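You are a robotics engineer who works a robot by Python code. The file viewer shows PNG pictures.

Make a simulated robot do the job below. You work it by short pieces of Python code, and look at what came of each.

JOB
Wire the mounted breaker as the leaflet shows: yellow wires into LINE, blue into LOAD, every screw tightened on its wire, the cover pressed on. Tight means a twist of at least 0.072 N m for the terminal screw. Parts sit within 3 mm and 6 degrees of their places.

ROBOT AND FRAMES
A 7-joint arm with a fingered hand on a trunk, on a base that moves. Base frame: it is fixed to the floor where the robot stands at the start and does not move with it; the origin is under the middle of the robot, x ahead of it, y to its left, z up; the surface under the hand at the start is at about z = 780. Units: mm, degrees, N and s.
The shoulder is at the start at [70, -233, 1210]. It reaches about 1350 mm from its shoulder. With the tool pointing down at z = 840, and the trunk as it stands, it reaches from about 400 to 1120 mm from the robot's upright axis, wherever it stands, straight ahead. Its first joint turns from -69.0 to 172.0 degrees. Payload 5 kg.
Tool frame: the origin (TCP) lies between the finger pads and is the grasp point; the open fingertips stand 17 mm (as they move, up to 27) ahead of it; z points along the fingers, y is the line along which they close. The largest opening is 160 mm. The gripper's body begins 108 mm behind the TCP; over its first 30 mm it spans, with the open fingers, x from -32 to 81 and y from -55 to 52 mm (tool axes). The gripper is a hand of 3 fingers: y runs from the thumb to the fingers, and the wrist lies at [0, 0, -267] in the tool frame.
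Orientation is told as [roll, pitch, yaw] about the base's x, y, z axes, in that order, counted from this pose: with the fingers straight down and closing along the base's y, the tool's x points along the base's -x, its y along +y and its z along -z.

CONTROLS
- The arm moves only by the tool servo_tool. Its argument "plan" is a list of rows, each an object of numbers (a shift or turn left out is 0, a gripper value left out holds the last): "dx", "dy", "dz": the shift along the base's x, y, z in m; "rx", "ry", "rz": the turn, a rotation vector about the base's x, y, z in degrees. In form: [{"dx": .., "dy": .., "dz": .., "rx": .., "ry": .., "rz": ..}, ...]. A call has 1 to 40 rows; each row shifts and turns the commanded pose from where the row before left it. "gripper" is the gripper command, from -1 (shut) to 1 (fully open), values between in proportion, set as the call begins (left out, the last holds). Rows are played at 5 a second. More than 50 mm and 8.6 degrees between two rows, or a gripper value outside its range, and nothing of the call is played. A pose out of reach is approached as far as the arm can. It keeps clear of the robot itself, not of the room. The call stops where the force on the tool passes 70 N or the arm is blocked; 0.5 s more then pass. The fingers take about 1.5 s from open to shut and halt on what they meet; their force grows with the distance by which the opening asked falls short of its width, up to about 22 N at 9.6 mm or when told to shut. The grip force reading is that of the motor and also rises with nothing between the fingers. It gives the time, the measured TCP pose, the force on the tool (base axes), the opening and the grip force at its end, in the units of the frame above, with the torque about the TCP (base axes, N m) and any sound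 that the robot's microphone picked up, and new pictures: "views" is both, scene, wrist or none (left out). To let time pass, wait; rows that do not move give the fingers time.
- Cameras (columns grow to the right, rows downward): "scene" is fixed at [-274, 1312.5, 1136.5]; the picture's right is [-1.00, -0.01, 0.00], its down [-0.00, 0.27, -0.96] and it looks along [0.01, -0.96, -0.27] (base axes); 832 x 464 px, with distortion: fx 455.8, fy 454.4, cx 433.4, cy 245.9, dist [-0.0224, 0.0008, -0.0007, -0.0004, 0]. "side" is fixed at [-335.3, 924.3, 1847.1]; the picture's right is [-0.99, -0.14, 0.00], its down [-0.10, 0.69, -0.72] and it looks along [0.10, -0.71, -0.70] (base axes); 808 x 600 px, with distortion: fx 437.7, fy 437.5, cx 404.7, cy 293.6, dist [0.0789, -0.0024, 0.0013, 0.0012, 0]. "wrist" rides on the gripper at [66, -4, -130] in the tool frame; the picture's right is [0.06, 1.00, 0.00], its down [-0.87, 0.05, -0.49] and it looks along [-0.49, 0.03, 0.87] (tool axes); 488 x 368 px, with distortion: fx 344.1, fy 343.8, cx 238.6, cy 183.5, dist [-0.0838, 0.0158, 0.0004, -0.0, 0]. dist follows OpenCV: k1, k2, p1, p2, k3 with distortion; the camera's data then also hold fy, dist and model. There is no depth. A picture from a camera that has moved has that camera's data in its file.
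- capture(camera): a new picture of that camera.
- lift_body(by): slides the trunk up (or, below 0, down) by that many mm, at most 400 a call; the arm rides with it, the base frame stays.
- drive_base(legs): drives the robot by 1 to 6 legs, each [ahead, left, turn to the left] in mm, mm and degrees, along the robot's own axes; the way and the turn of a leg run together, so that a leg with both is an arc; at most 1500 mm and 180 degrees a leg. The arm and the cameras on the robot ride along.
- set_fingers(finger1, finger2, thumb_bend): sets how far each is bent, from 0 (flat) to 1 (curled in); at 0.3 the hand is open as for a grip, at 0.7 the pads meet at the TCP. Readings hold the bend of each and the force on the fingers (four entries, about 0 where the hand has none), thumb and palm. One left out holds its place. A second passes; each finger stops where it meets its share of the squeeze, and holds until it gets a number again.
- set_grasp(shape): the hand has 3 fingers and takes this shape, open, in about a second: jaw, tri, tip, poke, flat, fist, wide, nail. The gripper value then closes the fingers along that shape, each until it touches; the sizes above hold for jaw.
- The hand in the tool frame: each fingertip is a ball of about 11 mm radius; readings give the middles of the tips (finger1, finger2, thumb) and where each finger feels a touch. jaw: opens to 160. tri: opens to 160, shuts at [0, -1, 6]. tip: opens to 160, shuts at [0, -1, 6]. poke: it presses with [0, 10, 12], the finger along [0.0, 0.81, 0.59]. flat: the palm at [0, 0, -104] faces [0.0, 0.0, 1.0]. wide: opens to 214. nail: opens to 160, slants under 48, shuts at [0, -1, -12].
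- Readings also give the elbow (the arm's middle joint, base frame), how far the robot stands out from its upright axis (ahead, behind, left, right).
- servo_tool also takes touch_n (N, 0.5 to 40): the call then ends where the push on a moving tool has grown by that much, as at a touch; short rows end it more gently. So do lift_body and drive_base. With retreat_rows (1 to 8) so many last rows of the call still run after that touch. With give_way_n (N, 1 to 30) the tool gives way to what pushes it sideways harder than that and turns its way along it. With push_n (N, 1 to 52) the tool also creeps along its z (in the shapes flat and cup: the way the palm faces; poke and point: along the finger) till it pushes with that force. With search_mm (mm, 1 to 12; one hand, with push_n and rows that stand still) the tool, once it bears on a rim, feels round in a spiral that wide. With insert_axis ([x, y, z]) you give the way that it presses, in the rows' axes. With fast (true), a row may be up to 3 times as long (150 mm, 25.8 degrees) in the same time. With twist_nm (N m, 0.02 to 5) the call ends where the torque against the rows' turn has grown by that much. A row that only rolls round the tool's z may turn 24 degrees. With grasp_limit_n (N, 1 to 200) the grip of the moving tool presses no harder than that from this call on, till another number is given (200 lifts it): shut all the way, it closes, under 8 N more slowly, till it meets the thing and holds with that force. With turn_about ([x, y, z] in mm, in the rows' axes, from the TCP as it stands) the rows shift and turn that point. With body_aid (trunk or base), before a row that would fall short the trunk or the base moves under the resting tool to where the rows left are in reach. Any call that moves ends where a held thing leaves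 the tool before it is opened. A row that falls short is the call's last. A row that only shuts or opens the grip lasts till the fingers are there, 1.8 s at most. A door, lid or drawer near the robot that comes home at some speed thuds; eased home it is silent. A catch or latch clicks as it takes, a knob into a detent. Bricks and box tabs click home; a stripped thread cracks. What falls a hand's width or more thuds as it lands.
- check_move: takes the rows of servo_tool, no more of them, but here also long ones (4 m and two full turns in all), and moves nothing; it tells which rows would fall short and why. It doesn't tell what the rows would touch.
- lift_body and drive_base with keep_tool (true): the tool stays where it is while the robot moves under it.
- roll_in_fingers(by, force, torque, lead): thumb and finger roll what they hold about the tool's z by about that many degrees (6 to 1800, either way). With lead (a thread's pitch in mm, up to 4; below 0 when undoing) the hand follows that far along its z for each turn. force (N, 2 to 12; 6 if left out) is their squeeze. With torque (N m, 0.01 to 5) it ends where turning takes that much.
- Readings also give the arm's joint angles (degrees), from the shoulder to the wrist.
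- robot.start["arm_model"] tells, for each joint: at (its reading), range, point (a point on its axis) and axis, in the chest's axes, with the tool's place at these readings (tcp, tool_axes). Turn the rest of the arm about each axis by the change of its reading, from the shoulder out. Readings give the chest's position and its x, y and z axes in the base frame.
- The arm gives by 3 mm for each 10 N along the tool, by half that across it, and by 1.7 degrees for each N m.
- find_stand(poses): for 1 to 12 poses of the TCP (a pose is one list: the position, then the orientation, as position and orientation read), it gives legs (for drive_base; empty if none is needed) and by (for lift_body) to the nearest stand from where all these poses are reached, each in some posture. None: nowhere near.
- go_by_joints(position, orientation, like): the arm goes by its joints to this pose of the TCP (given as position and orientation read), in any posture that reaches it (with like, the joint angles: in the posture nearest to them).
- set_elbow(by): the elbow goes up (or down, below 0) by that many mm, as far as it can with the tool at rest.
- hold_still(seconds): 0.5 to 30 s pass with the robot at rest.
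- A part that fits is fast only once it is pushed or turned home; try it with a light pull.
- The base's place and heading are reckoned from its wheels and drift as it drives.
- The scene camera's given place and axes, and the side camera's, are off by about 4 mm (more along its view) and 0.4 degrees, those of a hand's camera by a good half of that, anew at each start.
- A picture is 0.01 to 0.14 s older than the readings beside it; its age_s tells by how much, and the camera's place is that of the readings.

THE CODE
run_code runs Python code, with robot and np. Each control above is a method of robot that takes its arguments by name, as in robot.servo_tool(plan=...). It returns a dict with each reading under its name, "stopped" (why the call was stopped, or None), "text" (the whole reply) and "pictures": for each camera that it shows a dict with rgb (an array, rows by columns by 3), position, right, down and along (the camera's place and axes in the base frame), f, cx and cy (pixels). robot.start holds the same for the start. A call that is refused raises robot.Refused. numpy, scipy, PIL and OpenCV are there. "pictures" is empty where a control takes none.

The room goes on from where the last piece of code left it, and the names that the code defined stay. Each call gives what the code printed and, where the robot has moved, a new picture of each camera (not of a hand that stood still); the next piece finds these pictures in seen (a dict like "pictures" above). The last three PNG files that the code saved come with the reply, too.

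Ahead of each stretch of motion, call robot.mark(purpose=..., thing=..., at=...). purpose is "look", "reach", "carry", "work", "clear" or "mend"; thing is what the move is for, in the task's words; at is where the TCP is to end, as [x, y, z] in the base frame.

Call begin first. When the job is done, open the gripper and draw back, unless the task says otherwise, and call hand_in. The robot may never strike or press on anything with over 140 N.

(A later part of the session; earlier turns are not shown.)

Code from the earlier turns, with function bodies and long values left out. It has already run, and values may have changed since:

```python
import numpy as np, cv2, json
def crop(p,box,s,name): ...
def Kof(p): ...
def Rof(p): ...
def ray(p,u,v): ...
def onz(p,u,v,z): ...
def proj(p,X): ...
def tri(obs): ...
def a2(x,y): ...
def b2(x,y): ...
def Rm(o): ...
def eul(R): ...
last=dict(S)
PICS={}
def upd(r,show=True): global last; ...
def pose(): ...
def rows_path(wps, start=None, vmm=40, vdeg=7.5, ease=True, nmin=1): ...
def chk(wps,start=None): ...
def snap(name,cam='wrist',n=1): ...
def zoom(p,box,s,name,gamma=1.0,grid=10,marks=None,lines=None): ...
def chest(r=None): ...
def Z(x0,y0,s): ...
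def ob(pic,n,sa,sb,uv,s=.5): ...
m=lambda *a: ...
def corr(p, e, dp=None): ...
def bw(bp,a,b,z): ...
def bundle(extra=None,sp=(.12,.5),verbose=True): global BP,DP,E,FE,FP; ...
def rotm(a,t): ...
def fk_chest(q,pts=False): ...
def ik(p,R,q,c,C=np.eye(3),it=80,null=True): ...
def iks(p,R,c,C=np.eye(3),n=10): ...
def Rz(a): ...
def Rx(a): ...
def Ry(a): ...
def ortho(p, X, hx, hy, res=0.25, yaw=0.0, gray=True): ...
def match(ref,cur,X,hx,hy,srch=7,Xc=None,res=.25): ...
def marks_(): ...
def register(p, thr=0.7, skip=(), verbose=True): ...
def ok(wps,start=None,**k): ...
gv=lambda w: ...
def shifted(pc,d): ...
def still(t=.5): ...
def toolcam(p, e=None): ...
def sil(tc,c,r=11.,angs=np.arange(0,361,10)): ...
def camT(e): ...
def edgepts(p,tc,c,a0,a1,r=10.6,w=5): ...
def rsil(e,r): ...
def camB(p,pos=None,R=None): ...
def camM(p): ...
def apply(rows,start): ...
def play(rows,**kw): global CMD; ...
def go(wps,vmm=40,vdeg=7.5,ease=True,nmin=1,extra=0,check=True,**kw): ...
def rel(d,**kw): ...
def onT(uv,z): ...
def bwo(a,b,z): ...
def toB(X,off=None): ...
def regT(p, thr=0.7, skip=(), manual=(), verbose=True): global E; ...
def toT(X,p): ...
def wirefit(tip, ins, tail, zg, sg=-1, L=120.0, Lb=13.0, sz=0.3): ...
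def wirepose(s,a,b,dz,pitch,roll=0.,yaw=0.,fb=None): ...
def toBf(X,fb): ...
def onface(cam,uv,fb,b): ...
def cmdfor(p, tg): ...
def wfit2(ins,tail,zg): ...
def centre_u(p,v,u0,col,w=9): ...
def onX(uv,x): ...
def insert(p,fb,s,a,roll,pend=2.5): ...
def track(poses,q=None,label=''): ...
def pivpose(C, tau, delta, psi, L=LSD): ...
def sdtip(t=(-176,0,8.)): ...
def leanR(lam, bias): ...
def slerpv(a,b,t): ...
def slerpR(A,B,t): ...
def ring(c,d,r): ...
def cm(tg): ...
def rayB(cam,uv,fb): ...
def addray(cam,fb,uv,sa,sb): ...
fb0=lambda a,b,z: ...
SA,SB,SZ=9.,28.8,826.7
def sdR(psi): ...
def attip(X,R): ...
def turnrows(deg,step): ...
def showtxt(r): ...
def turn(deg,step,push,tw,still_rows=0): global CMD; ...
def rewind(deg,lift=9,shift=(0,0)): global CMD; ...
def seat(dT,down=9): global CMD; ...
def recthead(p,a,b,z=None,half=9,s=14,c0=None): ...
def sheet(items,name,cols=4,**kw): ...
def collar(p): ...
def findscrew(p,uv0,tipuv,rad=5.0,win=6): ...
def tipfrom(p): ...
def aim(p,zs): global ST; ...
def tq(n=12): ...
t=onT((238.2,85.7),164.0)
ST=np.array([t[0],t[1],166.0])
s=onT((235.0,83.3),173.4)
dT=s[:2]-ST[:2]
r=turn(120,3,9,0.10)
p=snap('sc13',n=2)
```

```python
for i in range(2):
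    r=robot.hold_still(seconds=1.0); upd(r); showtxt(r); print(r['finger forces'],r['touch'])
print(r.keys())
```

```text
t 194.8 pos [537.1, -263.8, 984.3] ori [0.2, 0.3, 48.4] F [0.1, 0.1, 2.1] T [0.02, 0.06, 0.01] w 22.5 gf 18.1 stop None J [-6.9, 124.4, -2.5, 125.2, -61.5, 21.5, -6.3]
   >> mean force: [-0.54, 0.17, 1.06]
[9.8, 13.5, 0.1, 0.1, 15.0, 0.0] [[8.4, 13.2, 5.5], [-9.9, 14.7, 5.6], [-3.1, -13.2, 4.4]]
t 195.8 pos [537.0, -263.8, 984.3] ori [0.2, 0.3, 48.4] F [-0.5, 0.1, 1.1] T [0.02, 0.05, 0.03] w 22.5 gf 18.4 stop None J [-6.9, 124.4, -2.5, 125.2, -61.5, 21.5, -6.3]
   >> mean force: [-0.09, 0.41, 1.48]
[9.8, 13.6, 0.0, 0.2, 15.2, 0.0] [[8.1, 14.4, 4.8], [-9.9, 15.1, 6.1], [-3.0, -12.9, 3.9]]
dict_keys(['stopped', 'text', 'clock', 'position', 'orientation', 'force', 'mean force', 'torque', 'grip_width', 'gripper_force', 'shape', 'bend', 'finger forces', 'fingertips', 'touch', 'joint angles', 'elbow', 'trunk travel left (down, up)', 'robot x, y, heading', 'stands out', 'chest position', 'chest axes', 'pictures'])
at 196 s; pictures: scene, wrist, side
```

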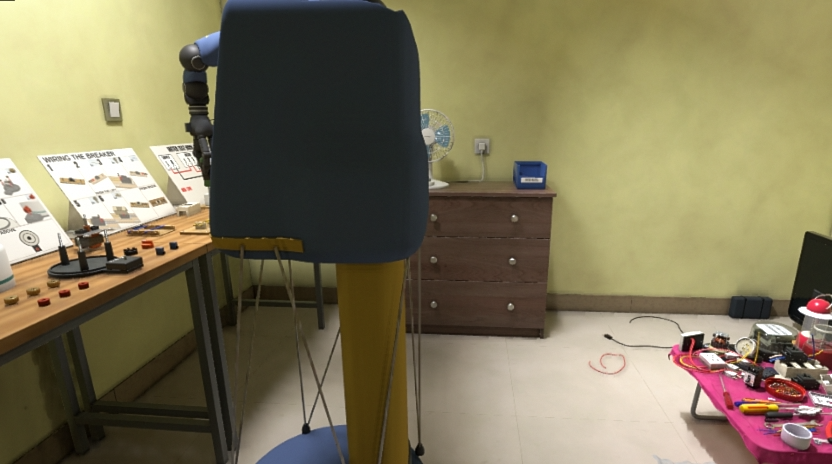

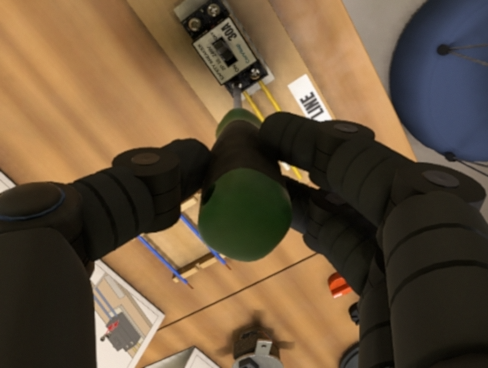

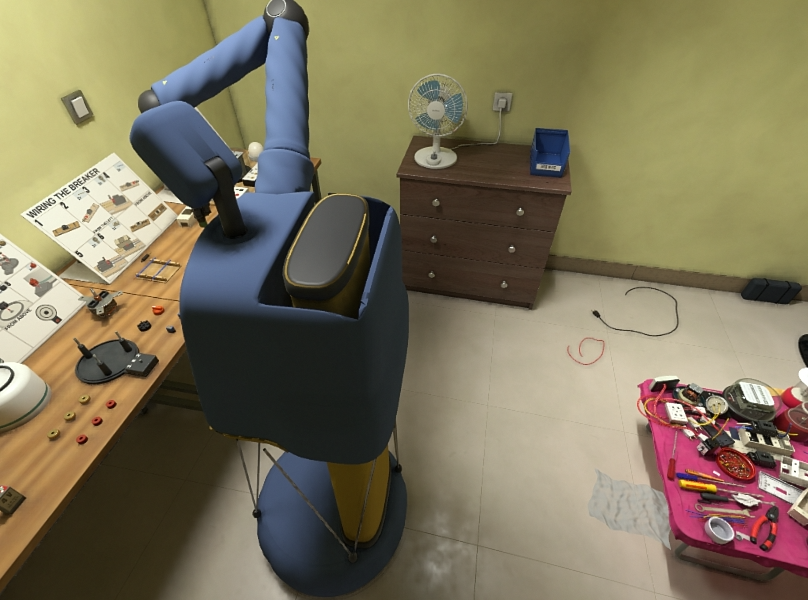

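```python
t=onT((236.3,85.3),164.0); ST=np.array([t[0],t[1],166.0]); CMD=pose()
r=turn(10,2,9,0.16)
print(r['finger forces'])
for i in range(2):
    r=robot.hold_still(seconds=0.5); upd(r); print(r['finger forces'])
p=snap('sc14',n=2)
zoom(p,(180,60,320,270),4.5,'a.png')
zoom(PICS['sc13'],(180,60,320,270),4.5,'b.png')
```

```text
t 197.2 pos [537.3, -263.9, 983.8] ori [0.4, 0.0, 38.6] F [0.5, 0.4, 8.0] T [0.09, 0.07, 0.16] w 22.2 gf 18.1 stop None J [-6.7, 123.5, -2.2, 124.9, -62.3, 21.5, 3.1]
   >> joints allow a turn about the tool's z of: [170.0, -180.0]
tip [ 540.4 -262.1  817.8]
[11.5, 13.2, 0.0, 0.0, 15.2, 0.0]
t 197.7 pos [537.4, -263.8, 983.8] ori [0.4, 0.0, 38.6] F [0.0, 1.0, 9.5] T [0.08, 0.05, 0.1] w 22.2 gf 18.0 stop None J [-6.8, 123.5, -2.2, 124.9, -62.3, 21.5, 3.0]
[11.6, 13.4, 0.0, 0.0, 15.3, 0.0]
t 198.2 pos [537.4, -263.9, 983.8] ori [0.4, 0.0, 38.6] F [-0.3, 0.8, 9.2] T [0.06, 0.05, 0.14] w 22.2 gf 18.2 stop None J [-6.8, 123.5, -2.2, 124.9, -62.3, 21.5, 3.0]
[11.6, 13.2, 0.0, 0.0, 15.3, 0.1]
at 198 s; pictures: scene, wrist, side, a.png, b.png
```

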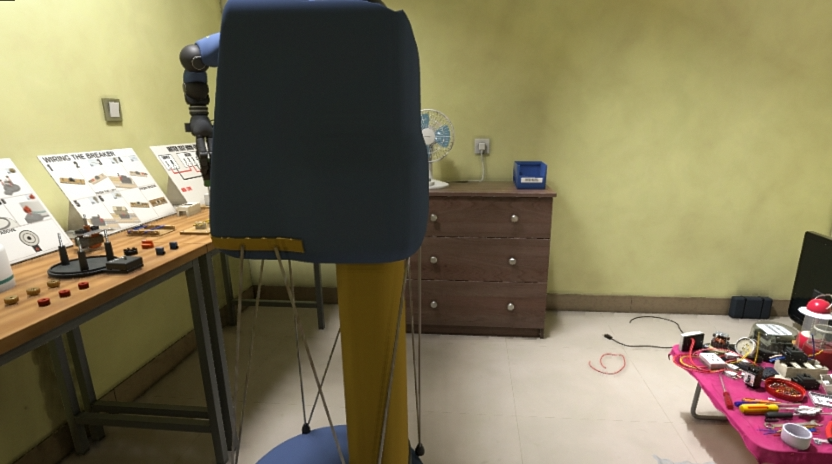

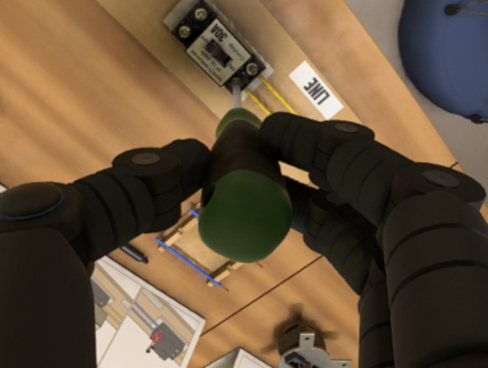

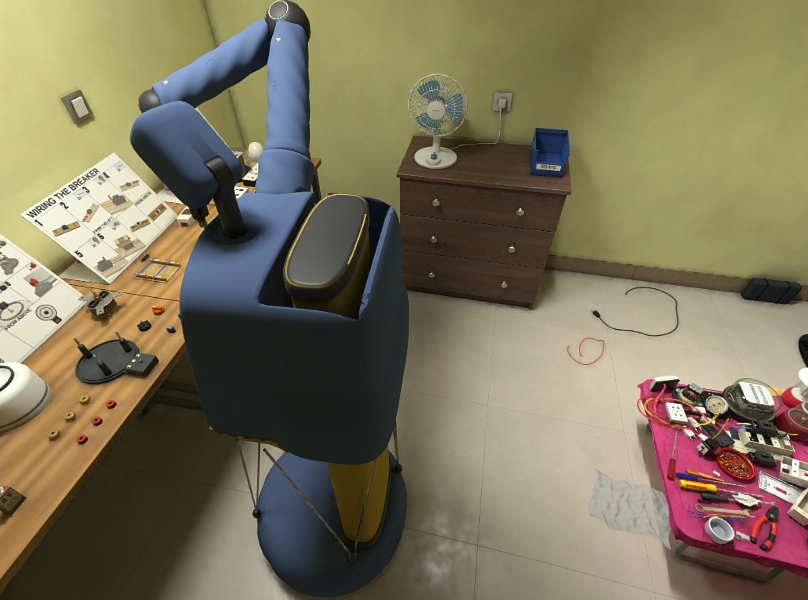

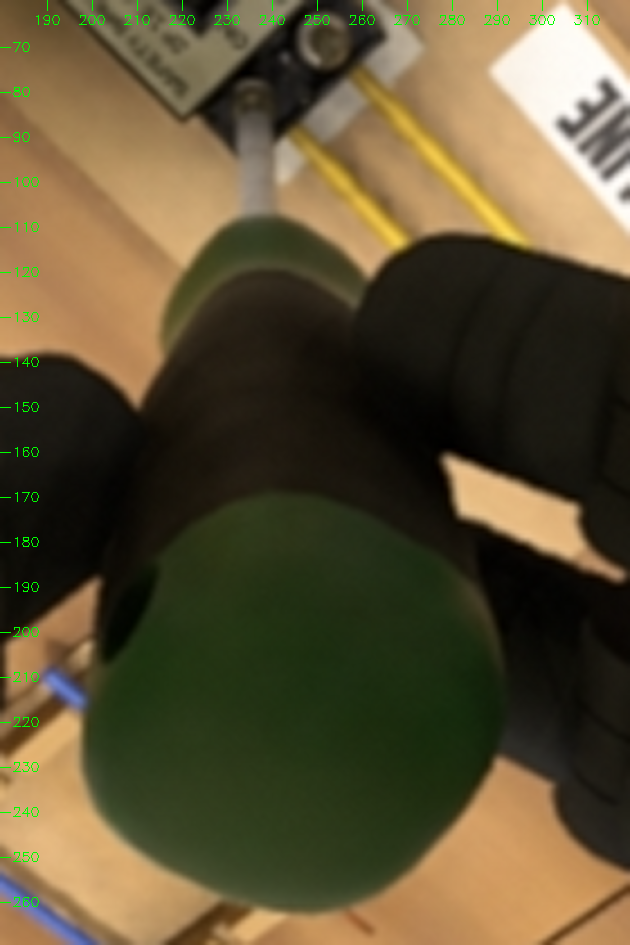

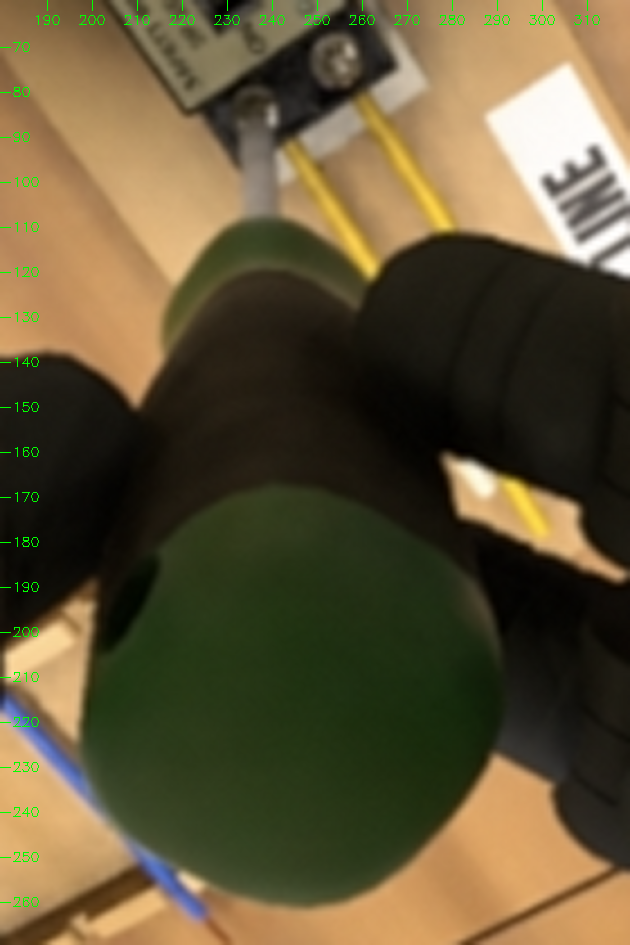

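```python
def shiftrewind(deg,lift,shift):
    global CMD
    ta=(CMD[1]@ST).tolist()
    tr=turnrows(-deg,23.0) if deg else [dict(dx=0.0) for i in range(3)]
    n=len(tr)
    w=np.ones(n)/n
    for i,row in enumerate(tr):
        row['dx']=float(shift[0]*w[i]*1e-3); row['dy']=float(shift[1]*w[i]*1e-3)
    rows=[dict(dz=lift*0.5e-3),dict(dz=lift*0.5e-3),dict(dz=0.0)]+tr
    r=robot.servo_tool(plan=rows,turn_about=ta,fast=True)
    upd(r); showtxt(r); CMD=pose()
    print('tip',np.round(CMD[0]+CMD[1]@ST,1))
    return r
SCR=np.array([539.0,-263.2])
d=(bwo(-9,28.8,SZ)-bwo(9,28.8,SZ))[:2]
robot.mark(purpose='reach',thing='near LINE terminal screw',at=[523,-260,997])
r=shiftrewind(165,17,d)
p=snap('sd0',n=3)
dT=aim(p,824.7)
zoom(p,(200,55,280,125),12,'a.png')
```

```text
t 201.0 pos [527.0, -263.5, 998.3] ori [-0.8, 0.3, -156.8] F [0.5, -0.2, -0.9] T [0.01, 0.04, -0.02] w 22.0 gf 18.0 stop None J [-4.9, 133.7, -11.2, 126.6, -48.9, 25.2, -159.5]
   >> joints allow a turn about the tool's z of: [330.0, -10.0]
tip [ 523.  -260.9  832.3]
ST [ -3.8   -3.06 166.  ] screw px [237.54  88.37] 31 dT [-4.69  2.69]
at 201 s; pictures: scene, wrist, side, a.png
```

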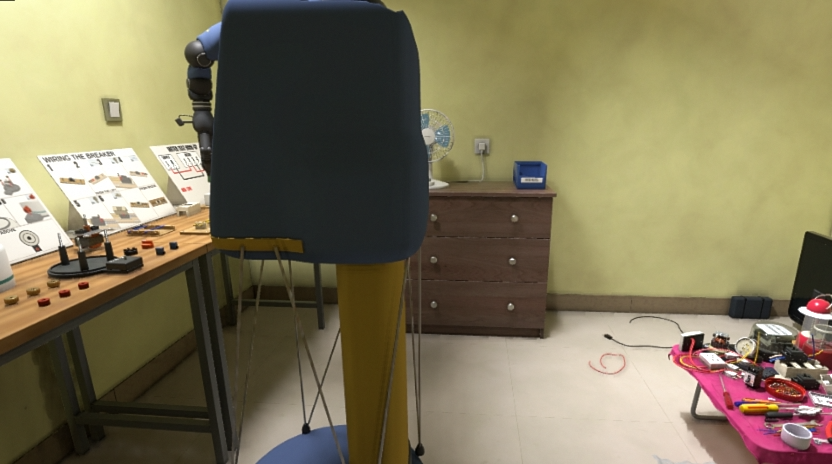

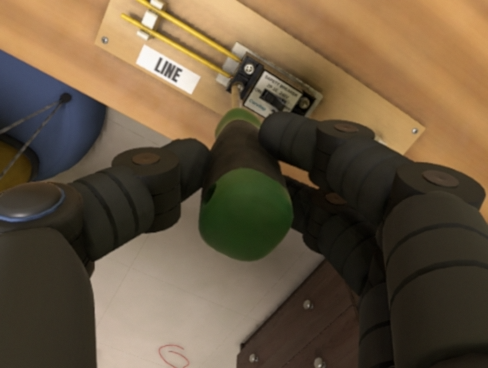

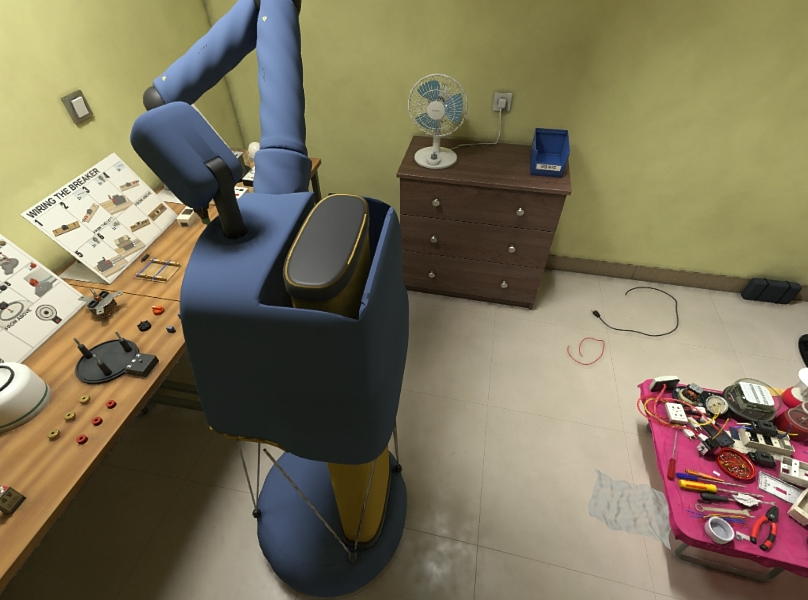

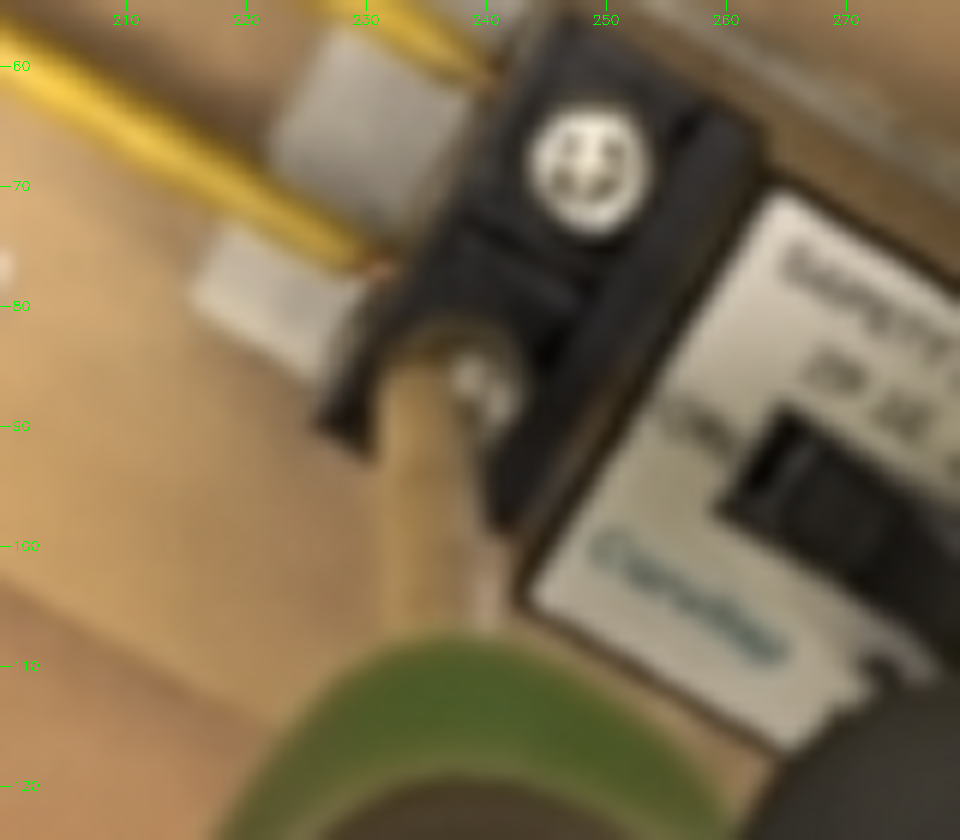

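```python
from scipy.spatial.transform import Rotation as Rot
def turnrows(deg,step):
    n=int(np.ceil(abs(deg)/step))
    return [dict(rz=float(-deg/n)) for i in range(n)]
def seat(dT,down=9,level=False):
    global CMD
    d=CMD[1]@np.array([dT[0],dT[1],0.0])
    r0=dict(dx=d[0]*1e-3,dy=d[1]*1e-3,dz=-1e-3)
    kw={}
    if level:
        z=CMD[1][:,2]; v=np.degrees(np.cross(z,[0,0,-1.0]))
        r0.update(rx=float(v[0]),ry=float(v[1])); kw['turn_about']=(CMD[1]@ST).tolist()
    rows=[r0]+[dict(dz=-(down-1)/3*1e-3)]*3
    r=robot.servo_tool(plan=rows,touch_n=2.5,**kw)
    upd(r); CMD=pose()
    print('tip',np.round(CMD[0]+CMD[1]@ST,1))
    return r
t=onT((234.8,84.0),164.0); ST=np.array([t[0],t[1],165.5])
s=onT((237.8,87.0),173.6); dT=s[:2]-ST[:2]; print(ST,dT)
r=seat(dT,14,level=True)
p=snap('sd1',n=2)
zoom(p,(200,55,280,125),12,'b.png')
```

```text
[ -2.52  -3.02 165.5 ] [-4.75  2.81]
t 202.5 pos [524.2, -264.4, 987.2] ori [-0.2, -0.1, -157.0] F [0.0, -0.2, 0.5] T [0.03, 0.03, 0.0] w 22.1 gf 18.6 stop stopped in row 4: the force on the tool changed by as much as was asked; the commanded pose now lies on the row's line, as far along as the tool got J [-5.8, 133.4, -11.3, 127.2, -48.9, 23.3, -159.1]
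tip [ 520.2 -262.2  821.7]
at 203 s; pictures: scene, wrist, side, b.png
```

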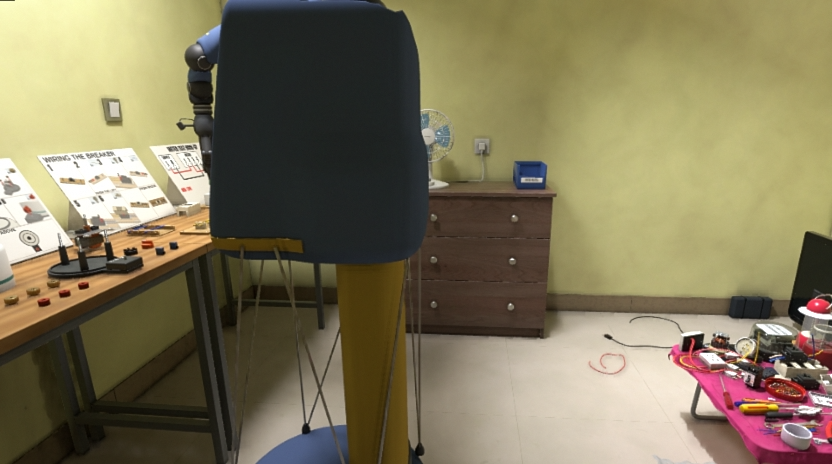

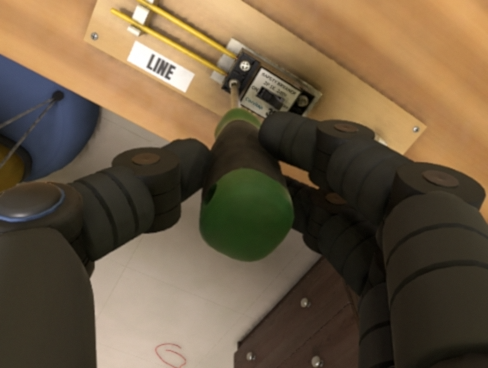

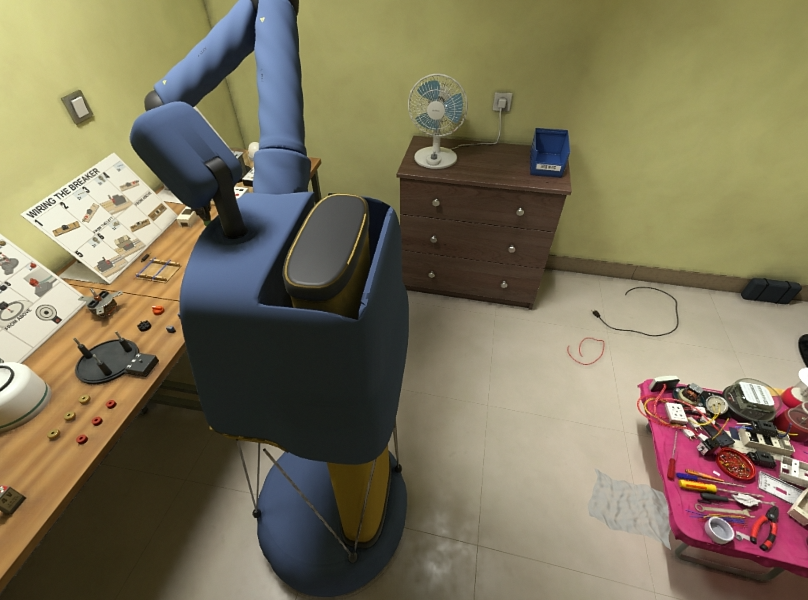

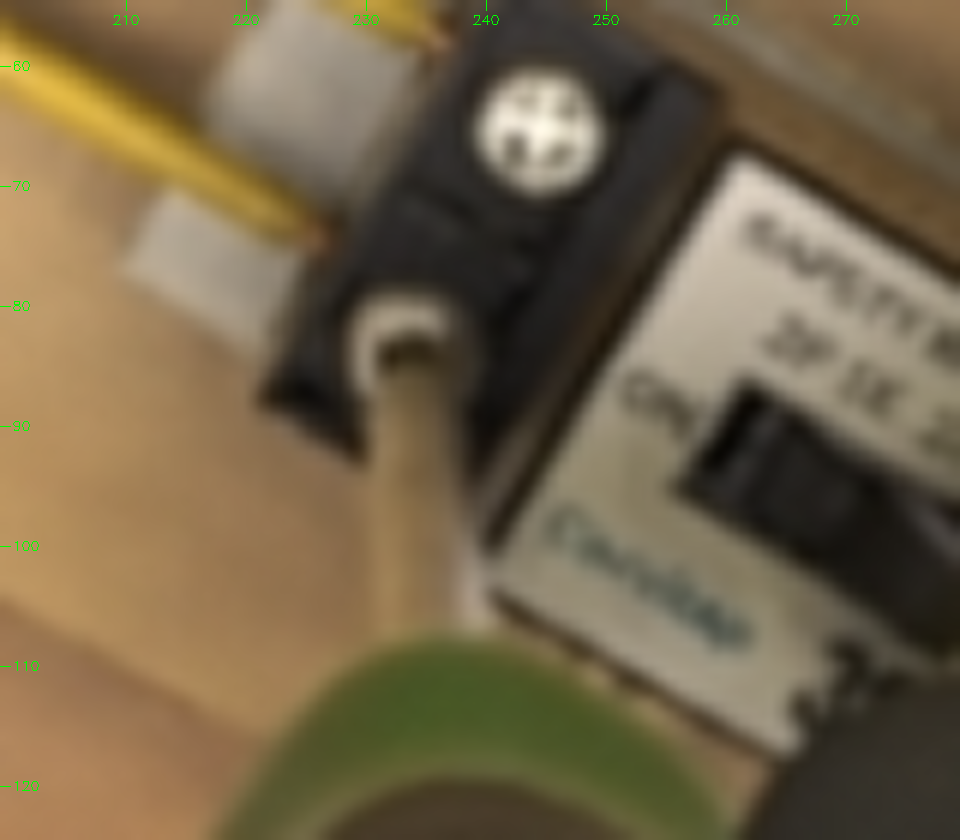

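```python
t=onT((233.9,84.3),163.0); ST=np.array([t[0],t[1],165.5])
robot.mark(purpose='work',thing='near LINE terminal screw',at=[523,-262,985])
def stroke(zs,name,tw=0.08,step=15,lift=13):
    deg=min(332,166-last['joint angles'][6]+3)
    r=turn(deg,step,7,tw)
    p=snap(name+'e',n=2); zoom(p,(200,55,280,125),8,'b.png')
    if r['stopped']: return None
    r=rewind(330,lift)
    p=snap(name,n=3)
    dT=aim(p,zs)
    zoom(p,(200,55,280,125),12,'a.png')
    return dT
dT=stroke(824.0,'sd2')
```

```text
t 207.6 pos [524.9, -262.1, 984.6] ori [0.0, 0.0, -124.9] F [0.2, -0.6, 6.7] T [-0.03, 0.03, -0.02] w 22.4 gf 17.9 stop None J [-4.8, 115.2, 3.7, 126.3, -73.6, 18.8, 165.9]
   >> joints allow a turn about the tool's z of: [0.0, -340.0]
tip [ 520.3 -262.1  819.1]
t 211.6 pos [524.0, -262.2, 996.9] ori [0.1, 0.1, -154.9] F [-0.7, 0.4, -1.3] T [-0.01, 0.01, 0.02] w 22.1 gf 17.9 stop None J [-5.1, 134.5, -11.6, 127.3, -48.3, 24.1, -161.0]
   >> joints allow a turn about the tool's z of: [330.0, -10.0]
tip [ 520.4 -260.   831.4]
ST [ -4.02  -3.69 166.  ] screw px [234.29  83.01] 39 dT [0.23 0.21]
at 212 s; pictures: scene, wrist, side, b.png, a.png
```

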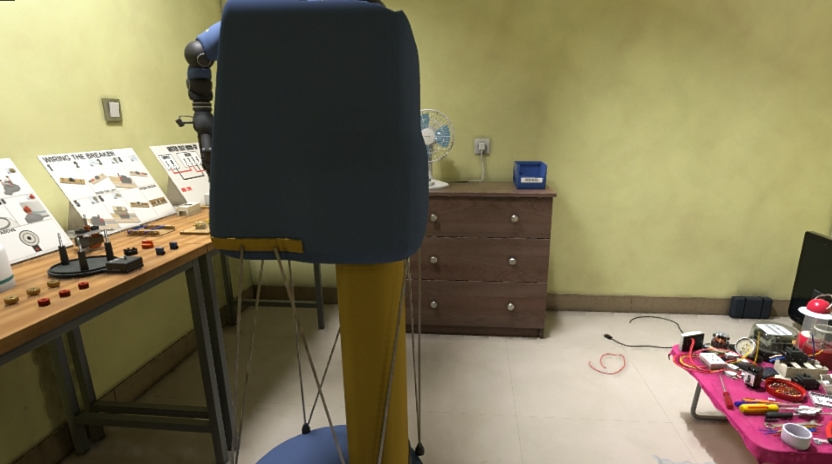

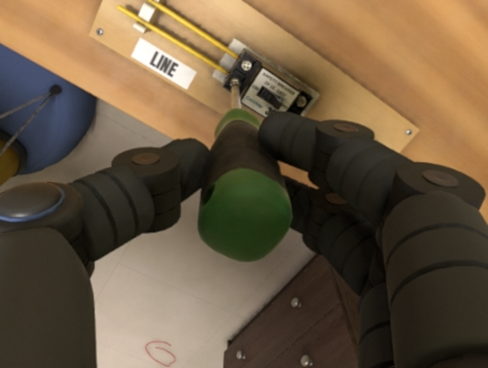

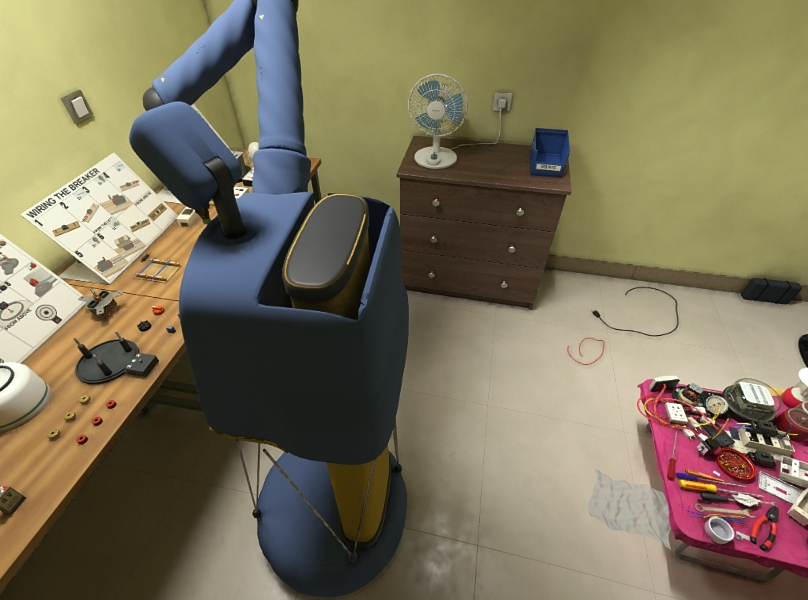

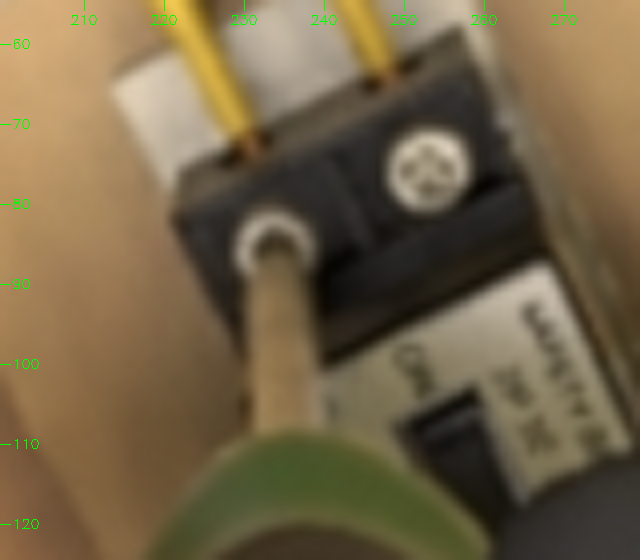

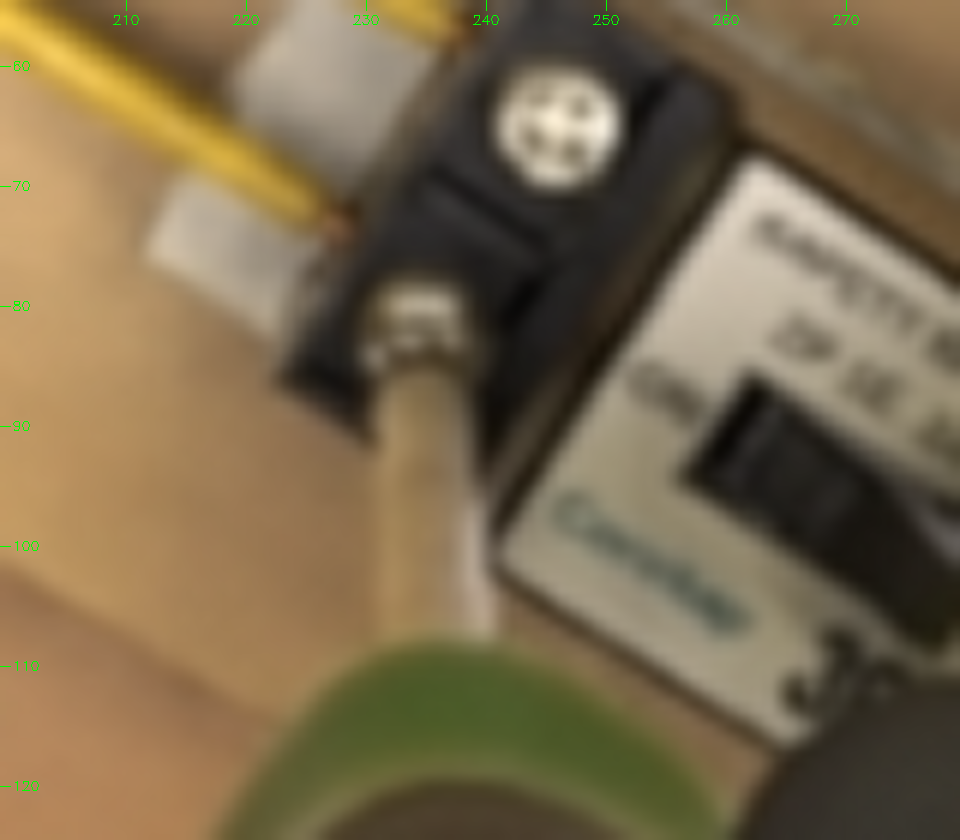

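```python
TOFF=np.array([0.4,-1.0])
def tipfrom(p):
    c=collar(p)
    u=239.4+1.32*(c[0]-242.1)+TOFF[0]; v=85.2+0.6*(c[1]-108.7)+TOFF[1]
    t=onT((u,v),164.0)
    return np.array([t[0],t[1],165.5]),(u,v)
dT=aim(PICS['sd2'],824.0)
for i,zs in [(3,823.3),(4,822.6)]:
    if dT is None or np.linalg.norm(dT)>3: break
    r=seat(dT,14)
    if not r['stopped']: print('no touch'); break
    dT=stroke(zs,'sd%d'%i)
```

```text
ST [ -3.15  -3.4  165.5 ] screw px [234.18  83.03] 41 dT [-0.67 -0.18]
t 213.0 pos [523.4, -263.7, 986.7] ori [0.0, 0.1, -155.1] F [0.8, 0.0, 1.0] T [0.0, -0.03, 0.0] w 22.5 gf 18.6 stop stopped in row 4: the force on the tool changed by as much as was asked; the commanded pose now lies on the row's line, as far along as the tool got J [-5.8, 133.9, -11.7, 127.4, -48.1, 23.1, -160.7]
tip [ 519.4 -261.8  821.2]
t 218.1 pos [524.8, -262.3, 984.6] ori [0.1, -0.1, -124.7] F [-0.9, 0.2, 6.7] T [0.0, 0.05, 0.03] w 22.3 gf 17.5 stop None J [-4.5, 115.0, 3.4, 126.4, -73.5, 18.6, 165.9]
   >> joints allow a turn about the tool's z of: [0.0, -340.0]
tip [ 520.3 -263.4  819.1]
t 222.2 pos [525.3, -263.7, 995.4] ori [0.1, -0.3, -154.5] F [0.2, 0.8, -0.1] T [-0.02, 0.0, -0.01] w 22.4 gf 18.0 stop None J [-5.6, 134.8, -11.6, 127.1, -48.1, 24.3, -161.3]
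   >> joints allow a turn about the tool's z of: [330.0, -10.0]
tip [ 520.3 -262.6  829.9]
ST [ -3.27  -3.64 165.5 ] screw px [233.89  82.86] 49 dT [-0.23 -0.2 ]
t 223.6 pos [525.6, -263.5, 985.5] ori [0.0, -0.2, -154.8] F [0.5, -0.4, 0.0] T [0.03, 0.0, 0.0] w 22.5 gf 18.4 stop stopped in row 4: the force on the tool changed by as much as was asked; the commanded pose now lies on the row's line, as far along as the tool got J [-6.3, 134.2, -11.5, 127.2, -47.9, 23.4, -160.9]
tip [ 520.6 -261.8  820. ]
t 228.7 pos [524.9, -262.0, 983.8] ori [0.0, -0.3, -124.7] F [0.9, 0.5, 6.9] T [-0.02, 0.02, -0.04] w 22.5 gf 18.0 stop None J [-5.0, 115.4, 3.6, 126.4, -73.2, 18.6, 166.0]
   >> joints allow a turn about the tool's z of: [0.0, -340.0]
tip [ 519.6 -263.3  818.3]
Traceback (most recent call last):
  File "code97", line 13, in <module>
    dT=stroke(zs,'sd%d'%i)
  File "code96", line 9, in stroke
    r=rewind(330,lift)
  File "code80", line 9, in rewind
    r=robot.servo_tool(plan=rows,turn_about=ta)
Refused: row 3 steps farther than a row can; nothing moved
at 229 s; pictures: scene, wrist, side, a.png, b.png
```

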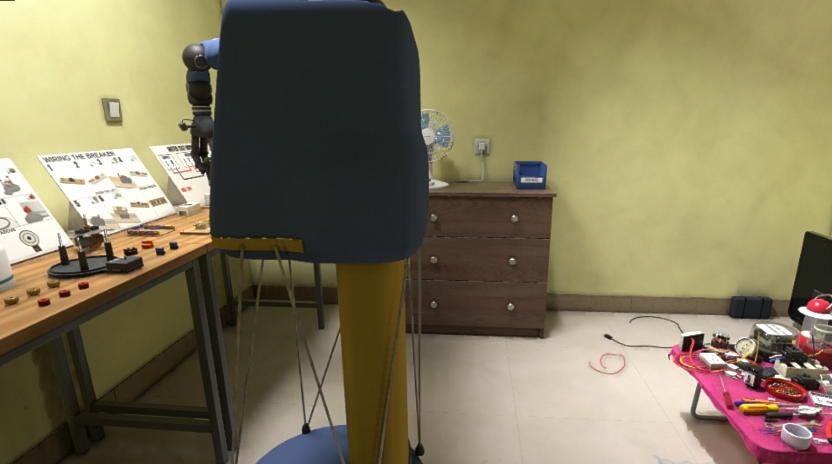

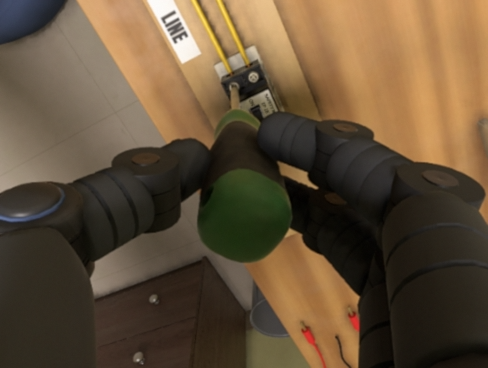

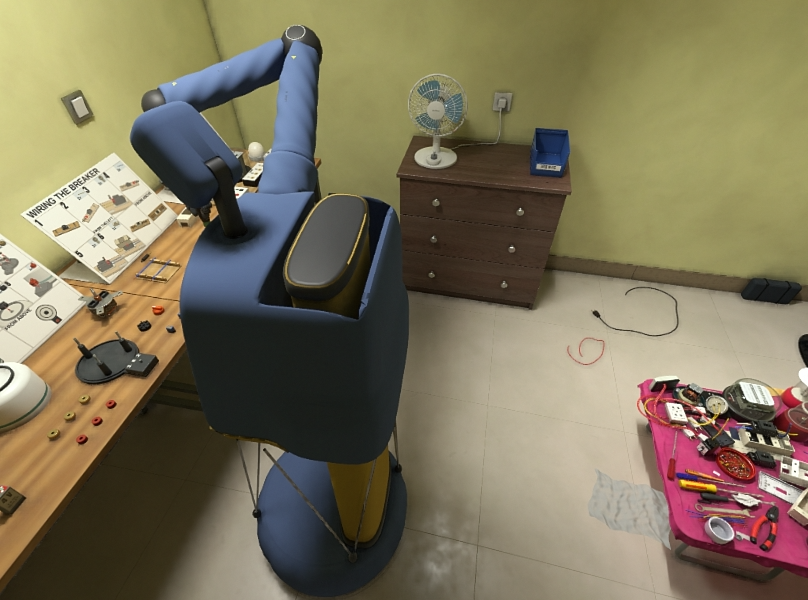

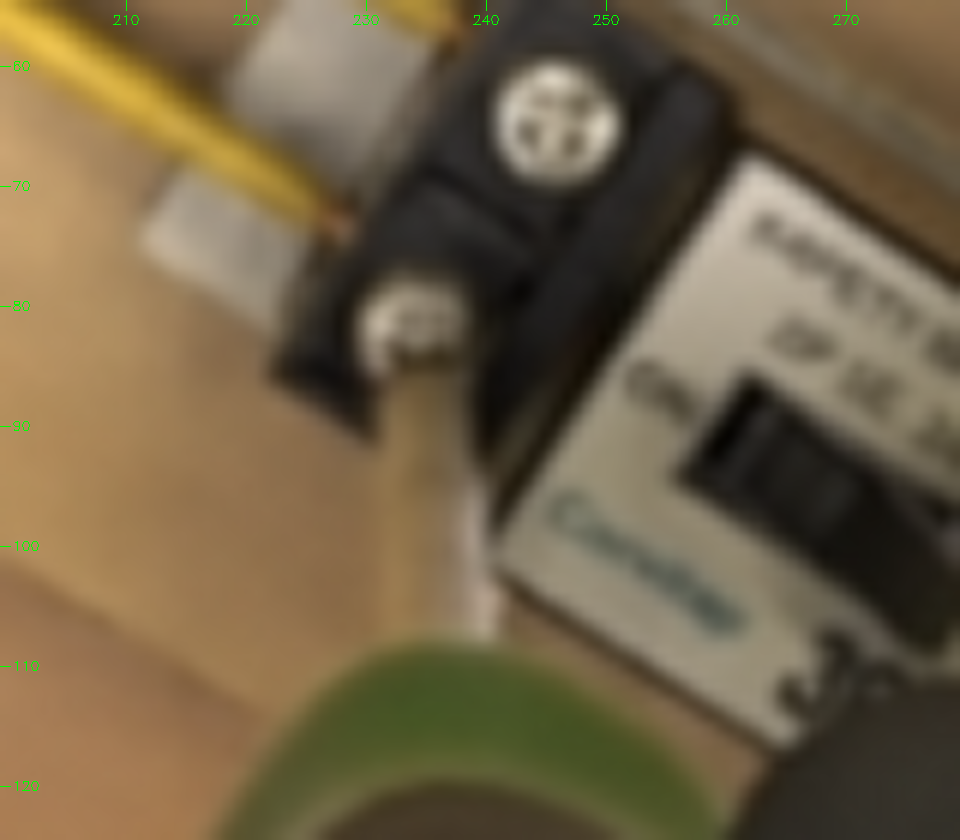

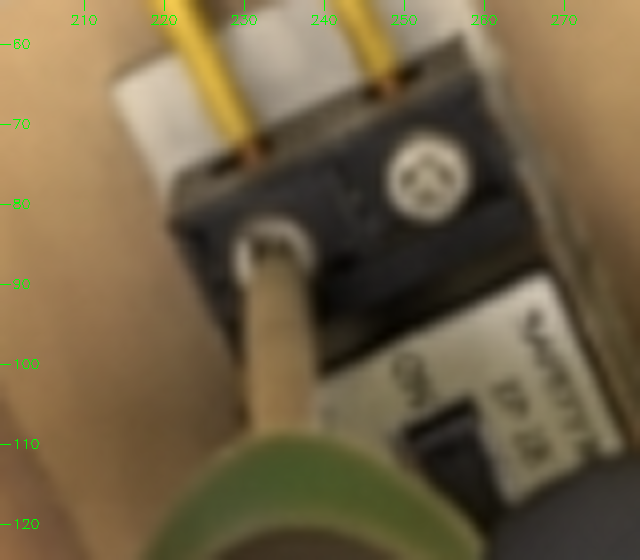

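```python
def rewind(deg,lift=9): return shiftrewind(deg,lift,(0,0))
r=rewind(330,13)
p=snap('sd5',n=3); dT=aim(p,822.0); zoom(p,(200,55,280,125),8,'a.png')
if np.linalg.norm(dT)<3:
    r=seat(dT,14)
    if r['stopped']:
        r=turn(330,11,8,0.08)
        p=snap('sd6',n=2); zoom(p,(200,55,280,125),8,'b.png')
```

```text
t 232.9 pos [522.7, -263.2, 992.3] ori [0.3, 0.0, -154.7] F [0.2, 0.0, -1.3] T [0.0, -0.02, 0.01] w 22.4 gf 18.8 stop None J [-5.4, 134.7, -12.0, 127.6, -47.7, 23.7, -161.2]
   >> joints allow a turn about the tool's z of: [330.0, -10.0]
tip [ 518.6 -262.1  826.8]
ST [ -3.5   -4.04 165.5 ] screw px [235.38  81.59] 46 dT [1.6  1.42]
t 234.3 pos [525.8, -264.1, 985.1] ori [0.1, 0.1, -154.7] F [0.7, -0.5, 0.0] T [0.04, 0.03, 0.02] w 22.5 gf 18.1 stop stopped in row 4: the force on the tool changed by as much as was asked; the commanded pose now lies on the row's line, as far along as the tool got J [-6.3, 134.2, -11.8, 127.2, -47.5, 23.1, -161.0]
tip [ 521.3 -262.1  819.6]
t 240.6 pos [526.3, -260.3, 983.5] ori [-0.2, -0.1, -92.6] F [-0.1, 0.2, -0.1] T [-0.02, 0.01, 0.04] w 22.3 gf 17.6 stop stopped in row 28: the torque grew by the amount asked; the commanded pose is now the measured one J [-5.0, 116.6, 2.5, 126.4, -71.5, 19.1, 134.1]
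   >> joints allow a turn about the tool's z of: [40.0, -310.0]
   >> stopped in row 28: the torque grew by the amount asked; the commanded pose is now the measured one
tip [ 521.5 -263.9  818. ]
at 241 s; pictures: scene, wrist, side, a.png, b.png
```

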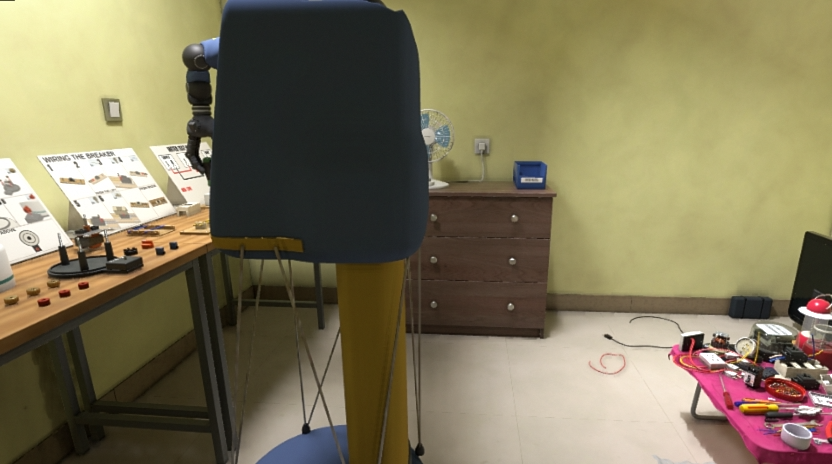

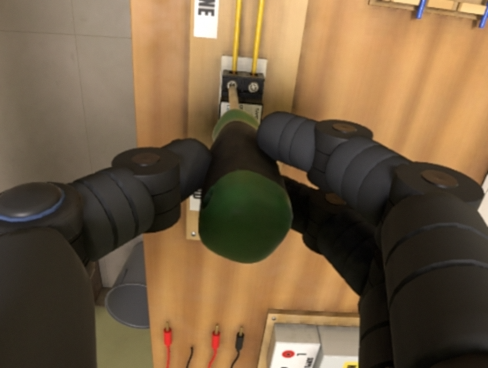

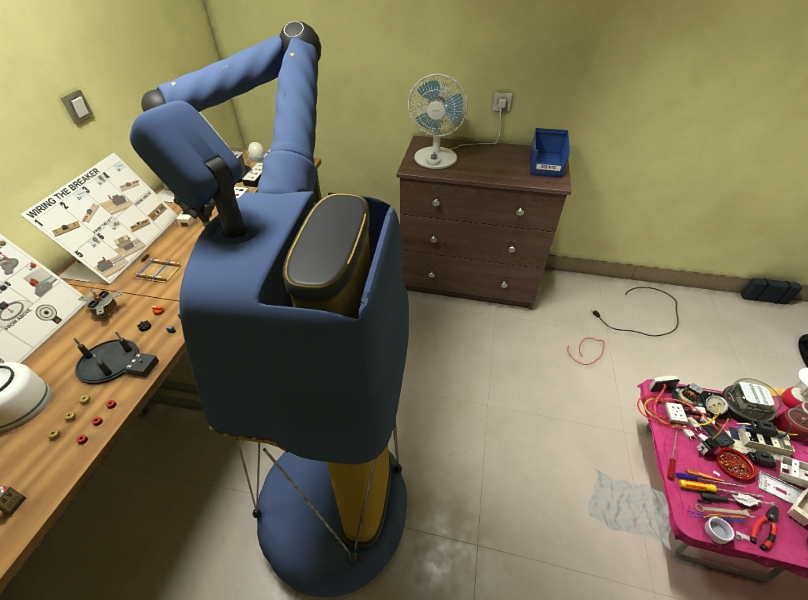

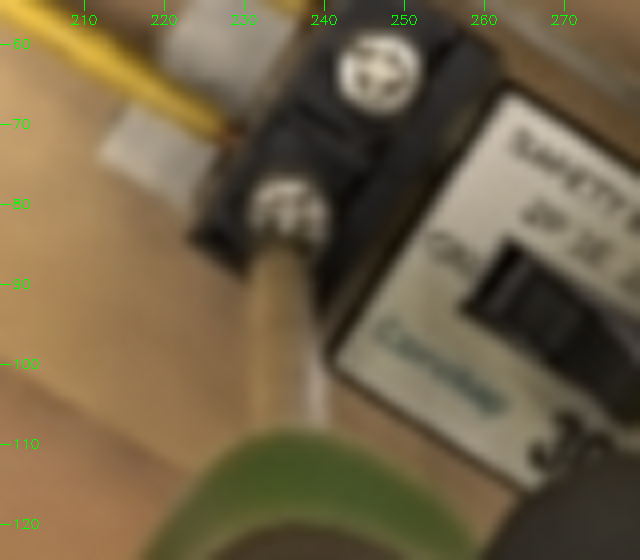

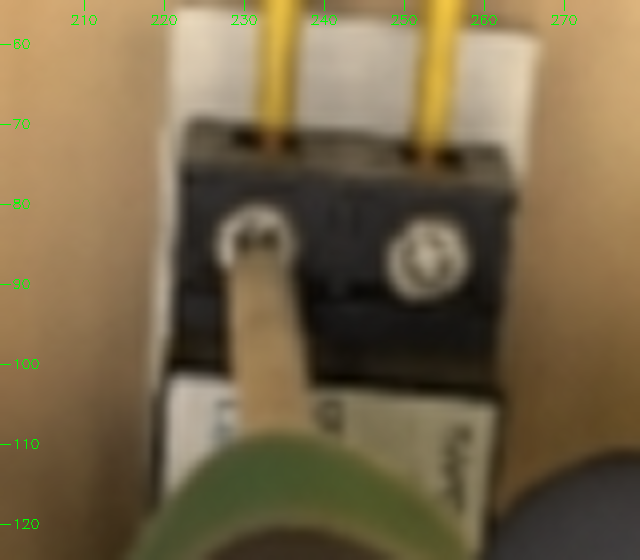

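```python
t=onT((231.6,85.0),163.0); ST=np.array([t[0],t[1],165.5]); print(ST)
r=turn(24,3,9,0.14)
for i in range(2):
    r=robot.hold_still(seconds=0.5); upd(r); print(r['finger forces'])
p=snap('sd7',n=2); zoom(p,(200,55,280,125),8,'b.png')
```

```text
[ -3.29  -5.68 165.5 ]
t 243.9 pos [527.4, -262.8, 984.4] ori [-0.4, 0.2, -115.9] F [-1.4, -0.3, -0.1] T [0.0, 0.05, 0.17] w 22.2 gf 18.1 stop stopped in row 8: the torque grew by the amount asked; the commanded pose is now the measured one J [-5.4, 115.6, 3.5, 125.8, -72.8, 19.1, 156.8]
   >> joints allow a turn about the tool's z of: [10.0, -330.0]
   >> stopped in row 8: the torque grew by the amount asked; the commanded pose is now the measured one
tip [ 520.1 -262.3  818.9]
t 244.4 pos [527.3, -262.8, 984.5] ori [-0.4, 0.2, -115.9] F [0.2, -0.2, 0.6] T [0.04, 0.04, 0.14] w 22.2 gf 18.0 stop None J [-5.3, 115.6, 3.5, 125.8, -72.8, 19.1, 156.8]
[10.0, 12.6, 0.1, 0.0, 14.0, 0.0]
t 244.9 pos [527.3, -262.8, 984.5] ori [-0.4, 0.2, -115.9] F [-0.9, 0.5, 0.1] T [-0.02, 0.04, 0.11] w 22.2 gf 18.0 stop None J [-5.3, 115.6, 3.5, 125.8, -72.8, 19.1, 156.8]
[10.1, 12.7, 0.0, 0.0, 14.0, 0.0]
at 245 s; pictures: scene, wrist, side, b.png
```

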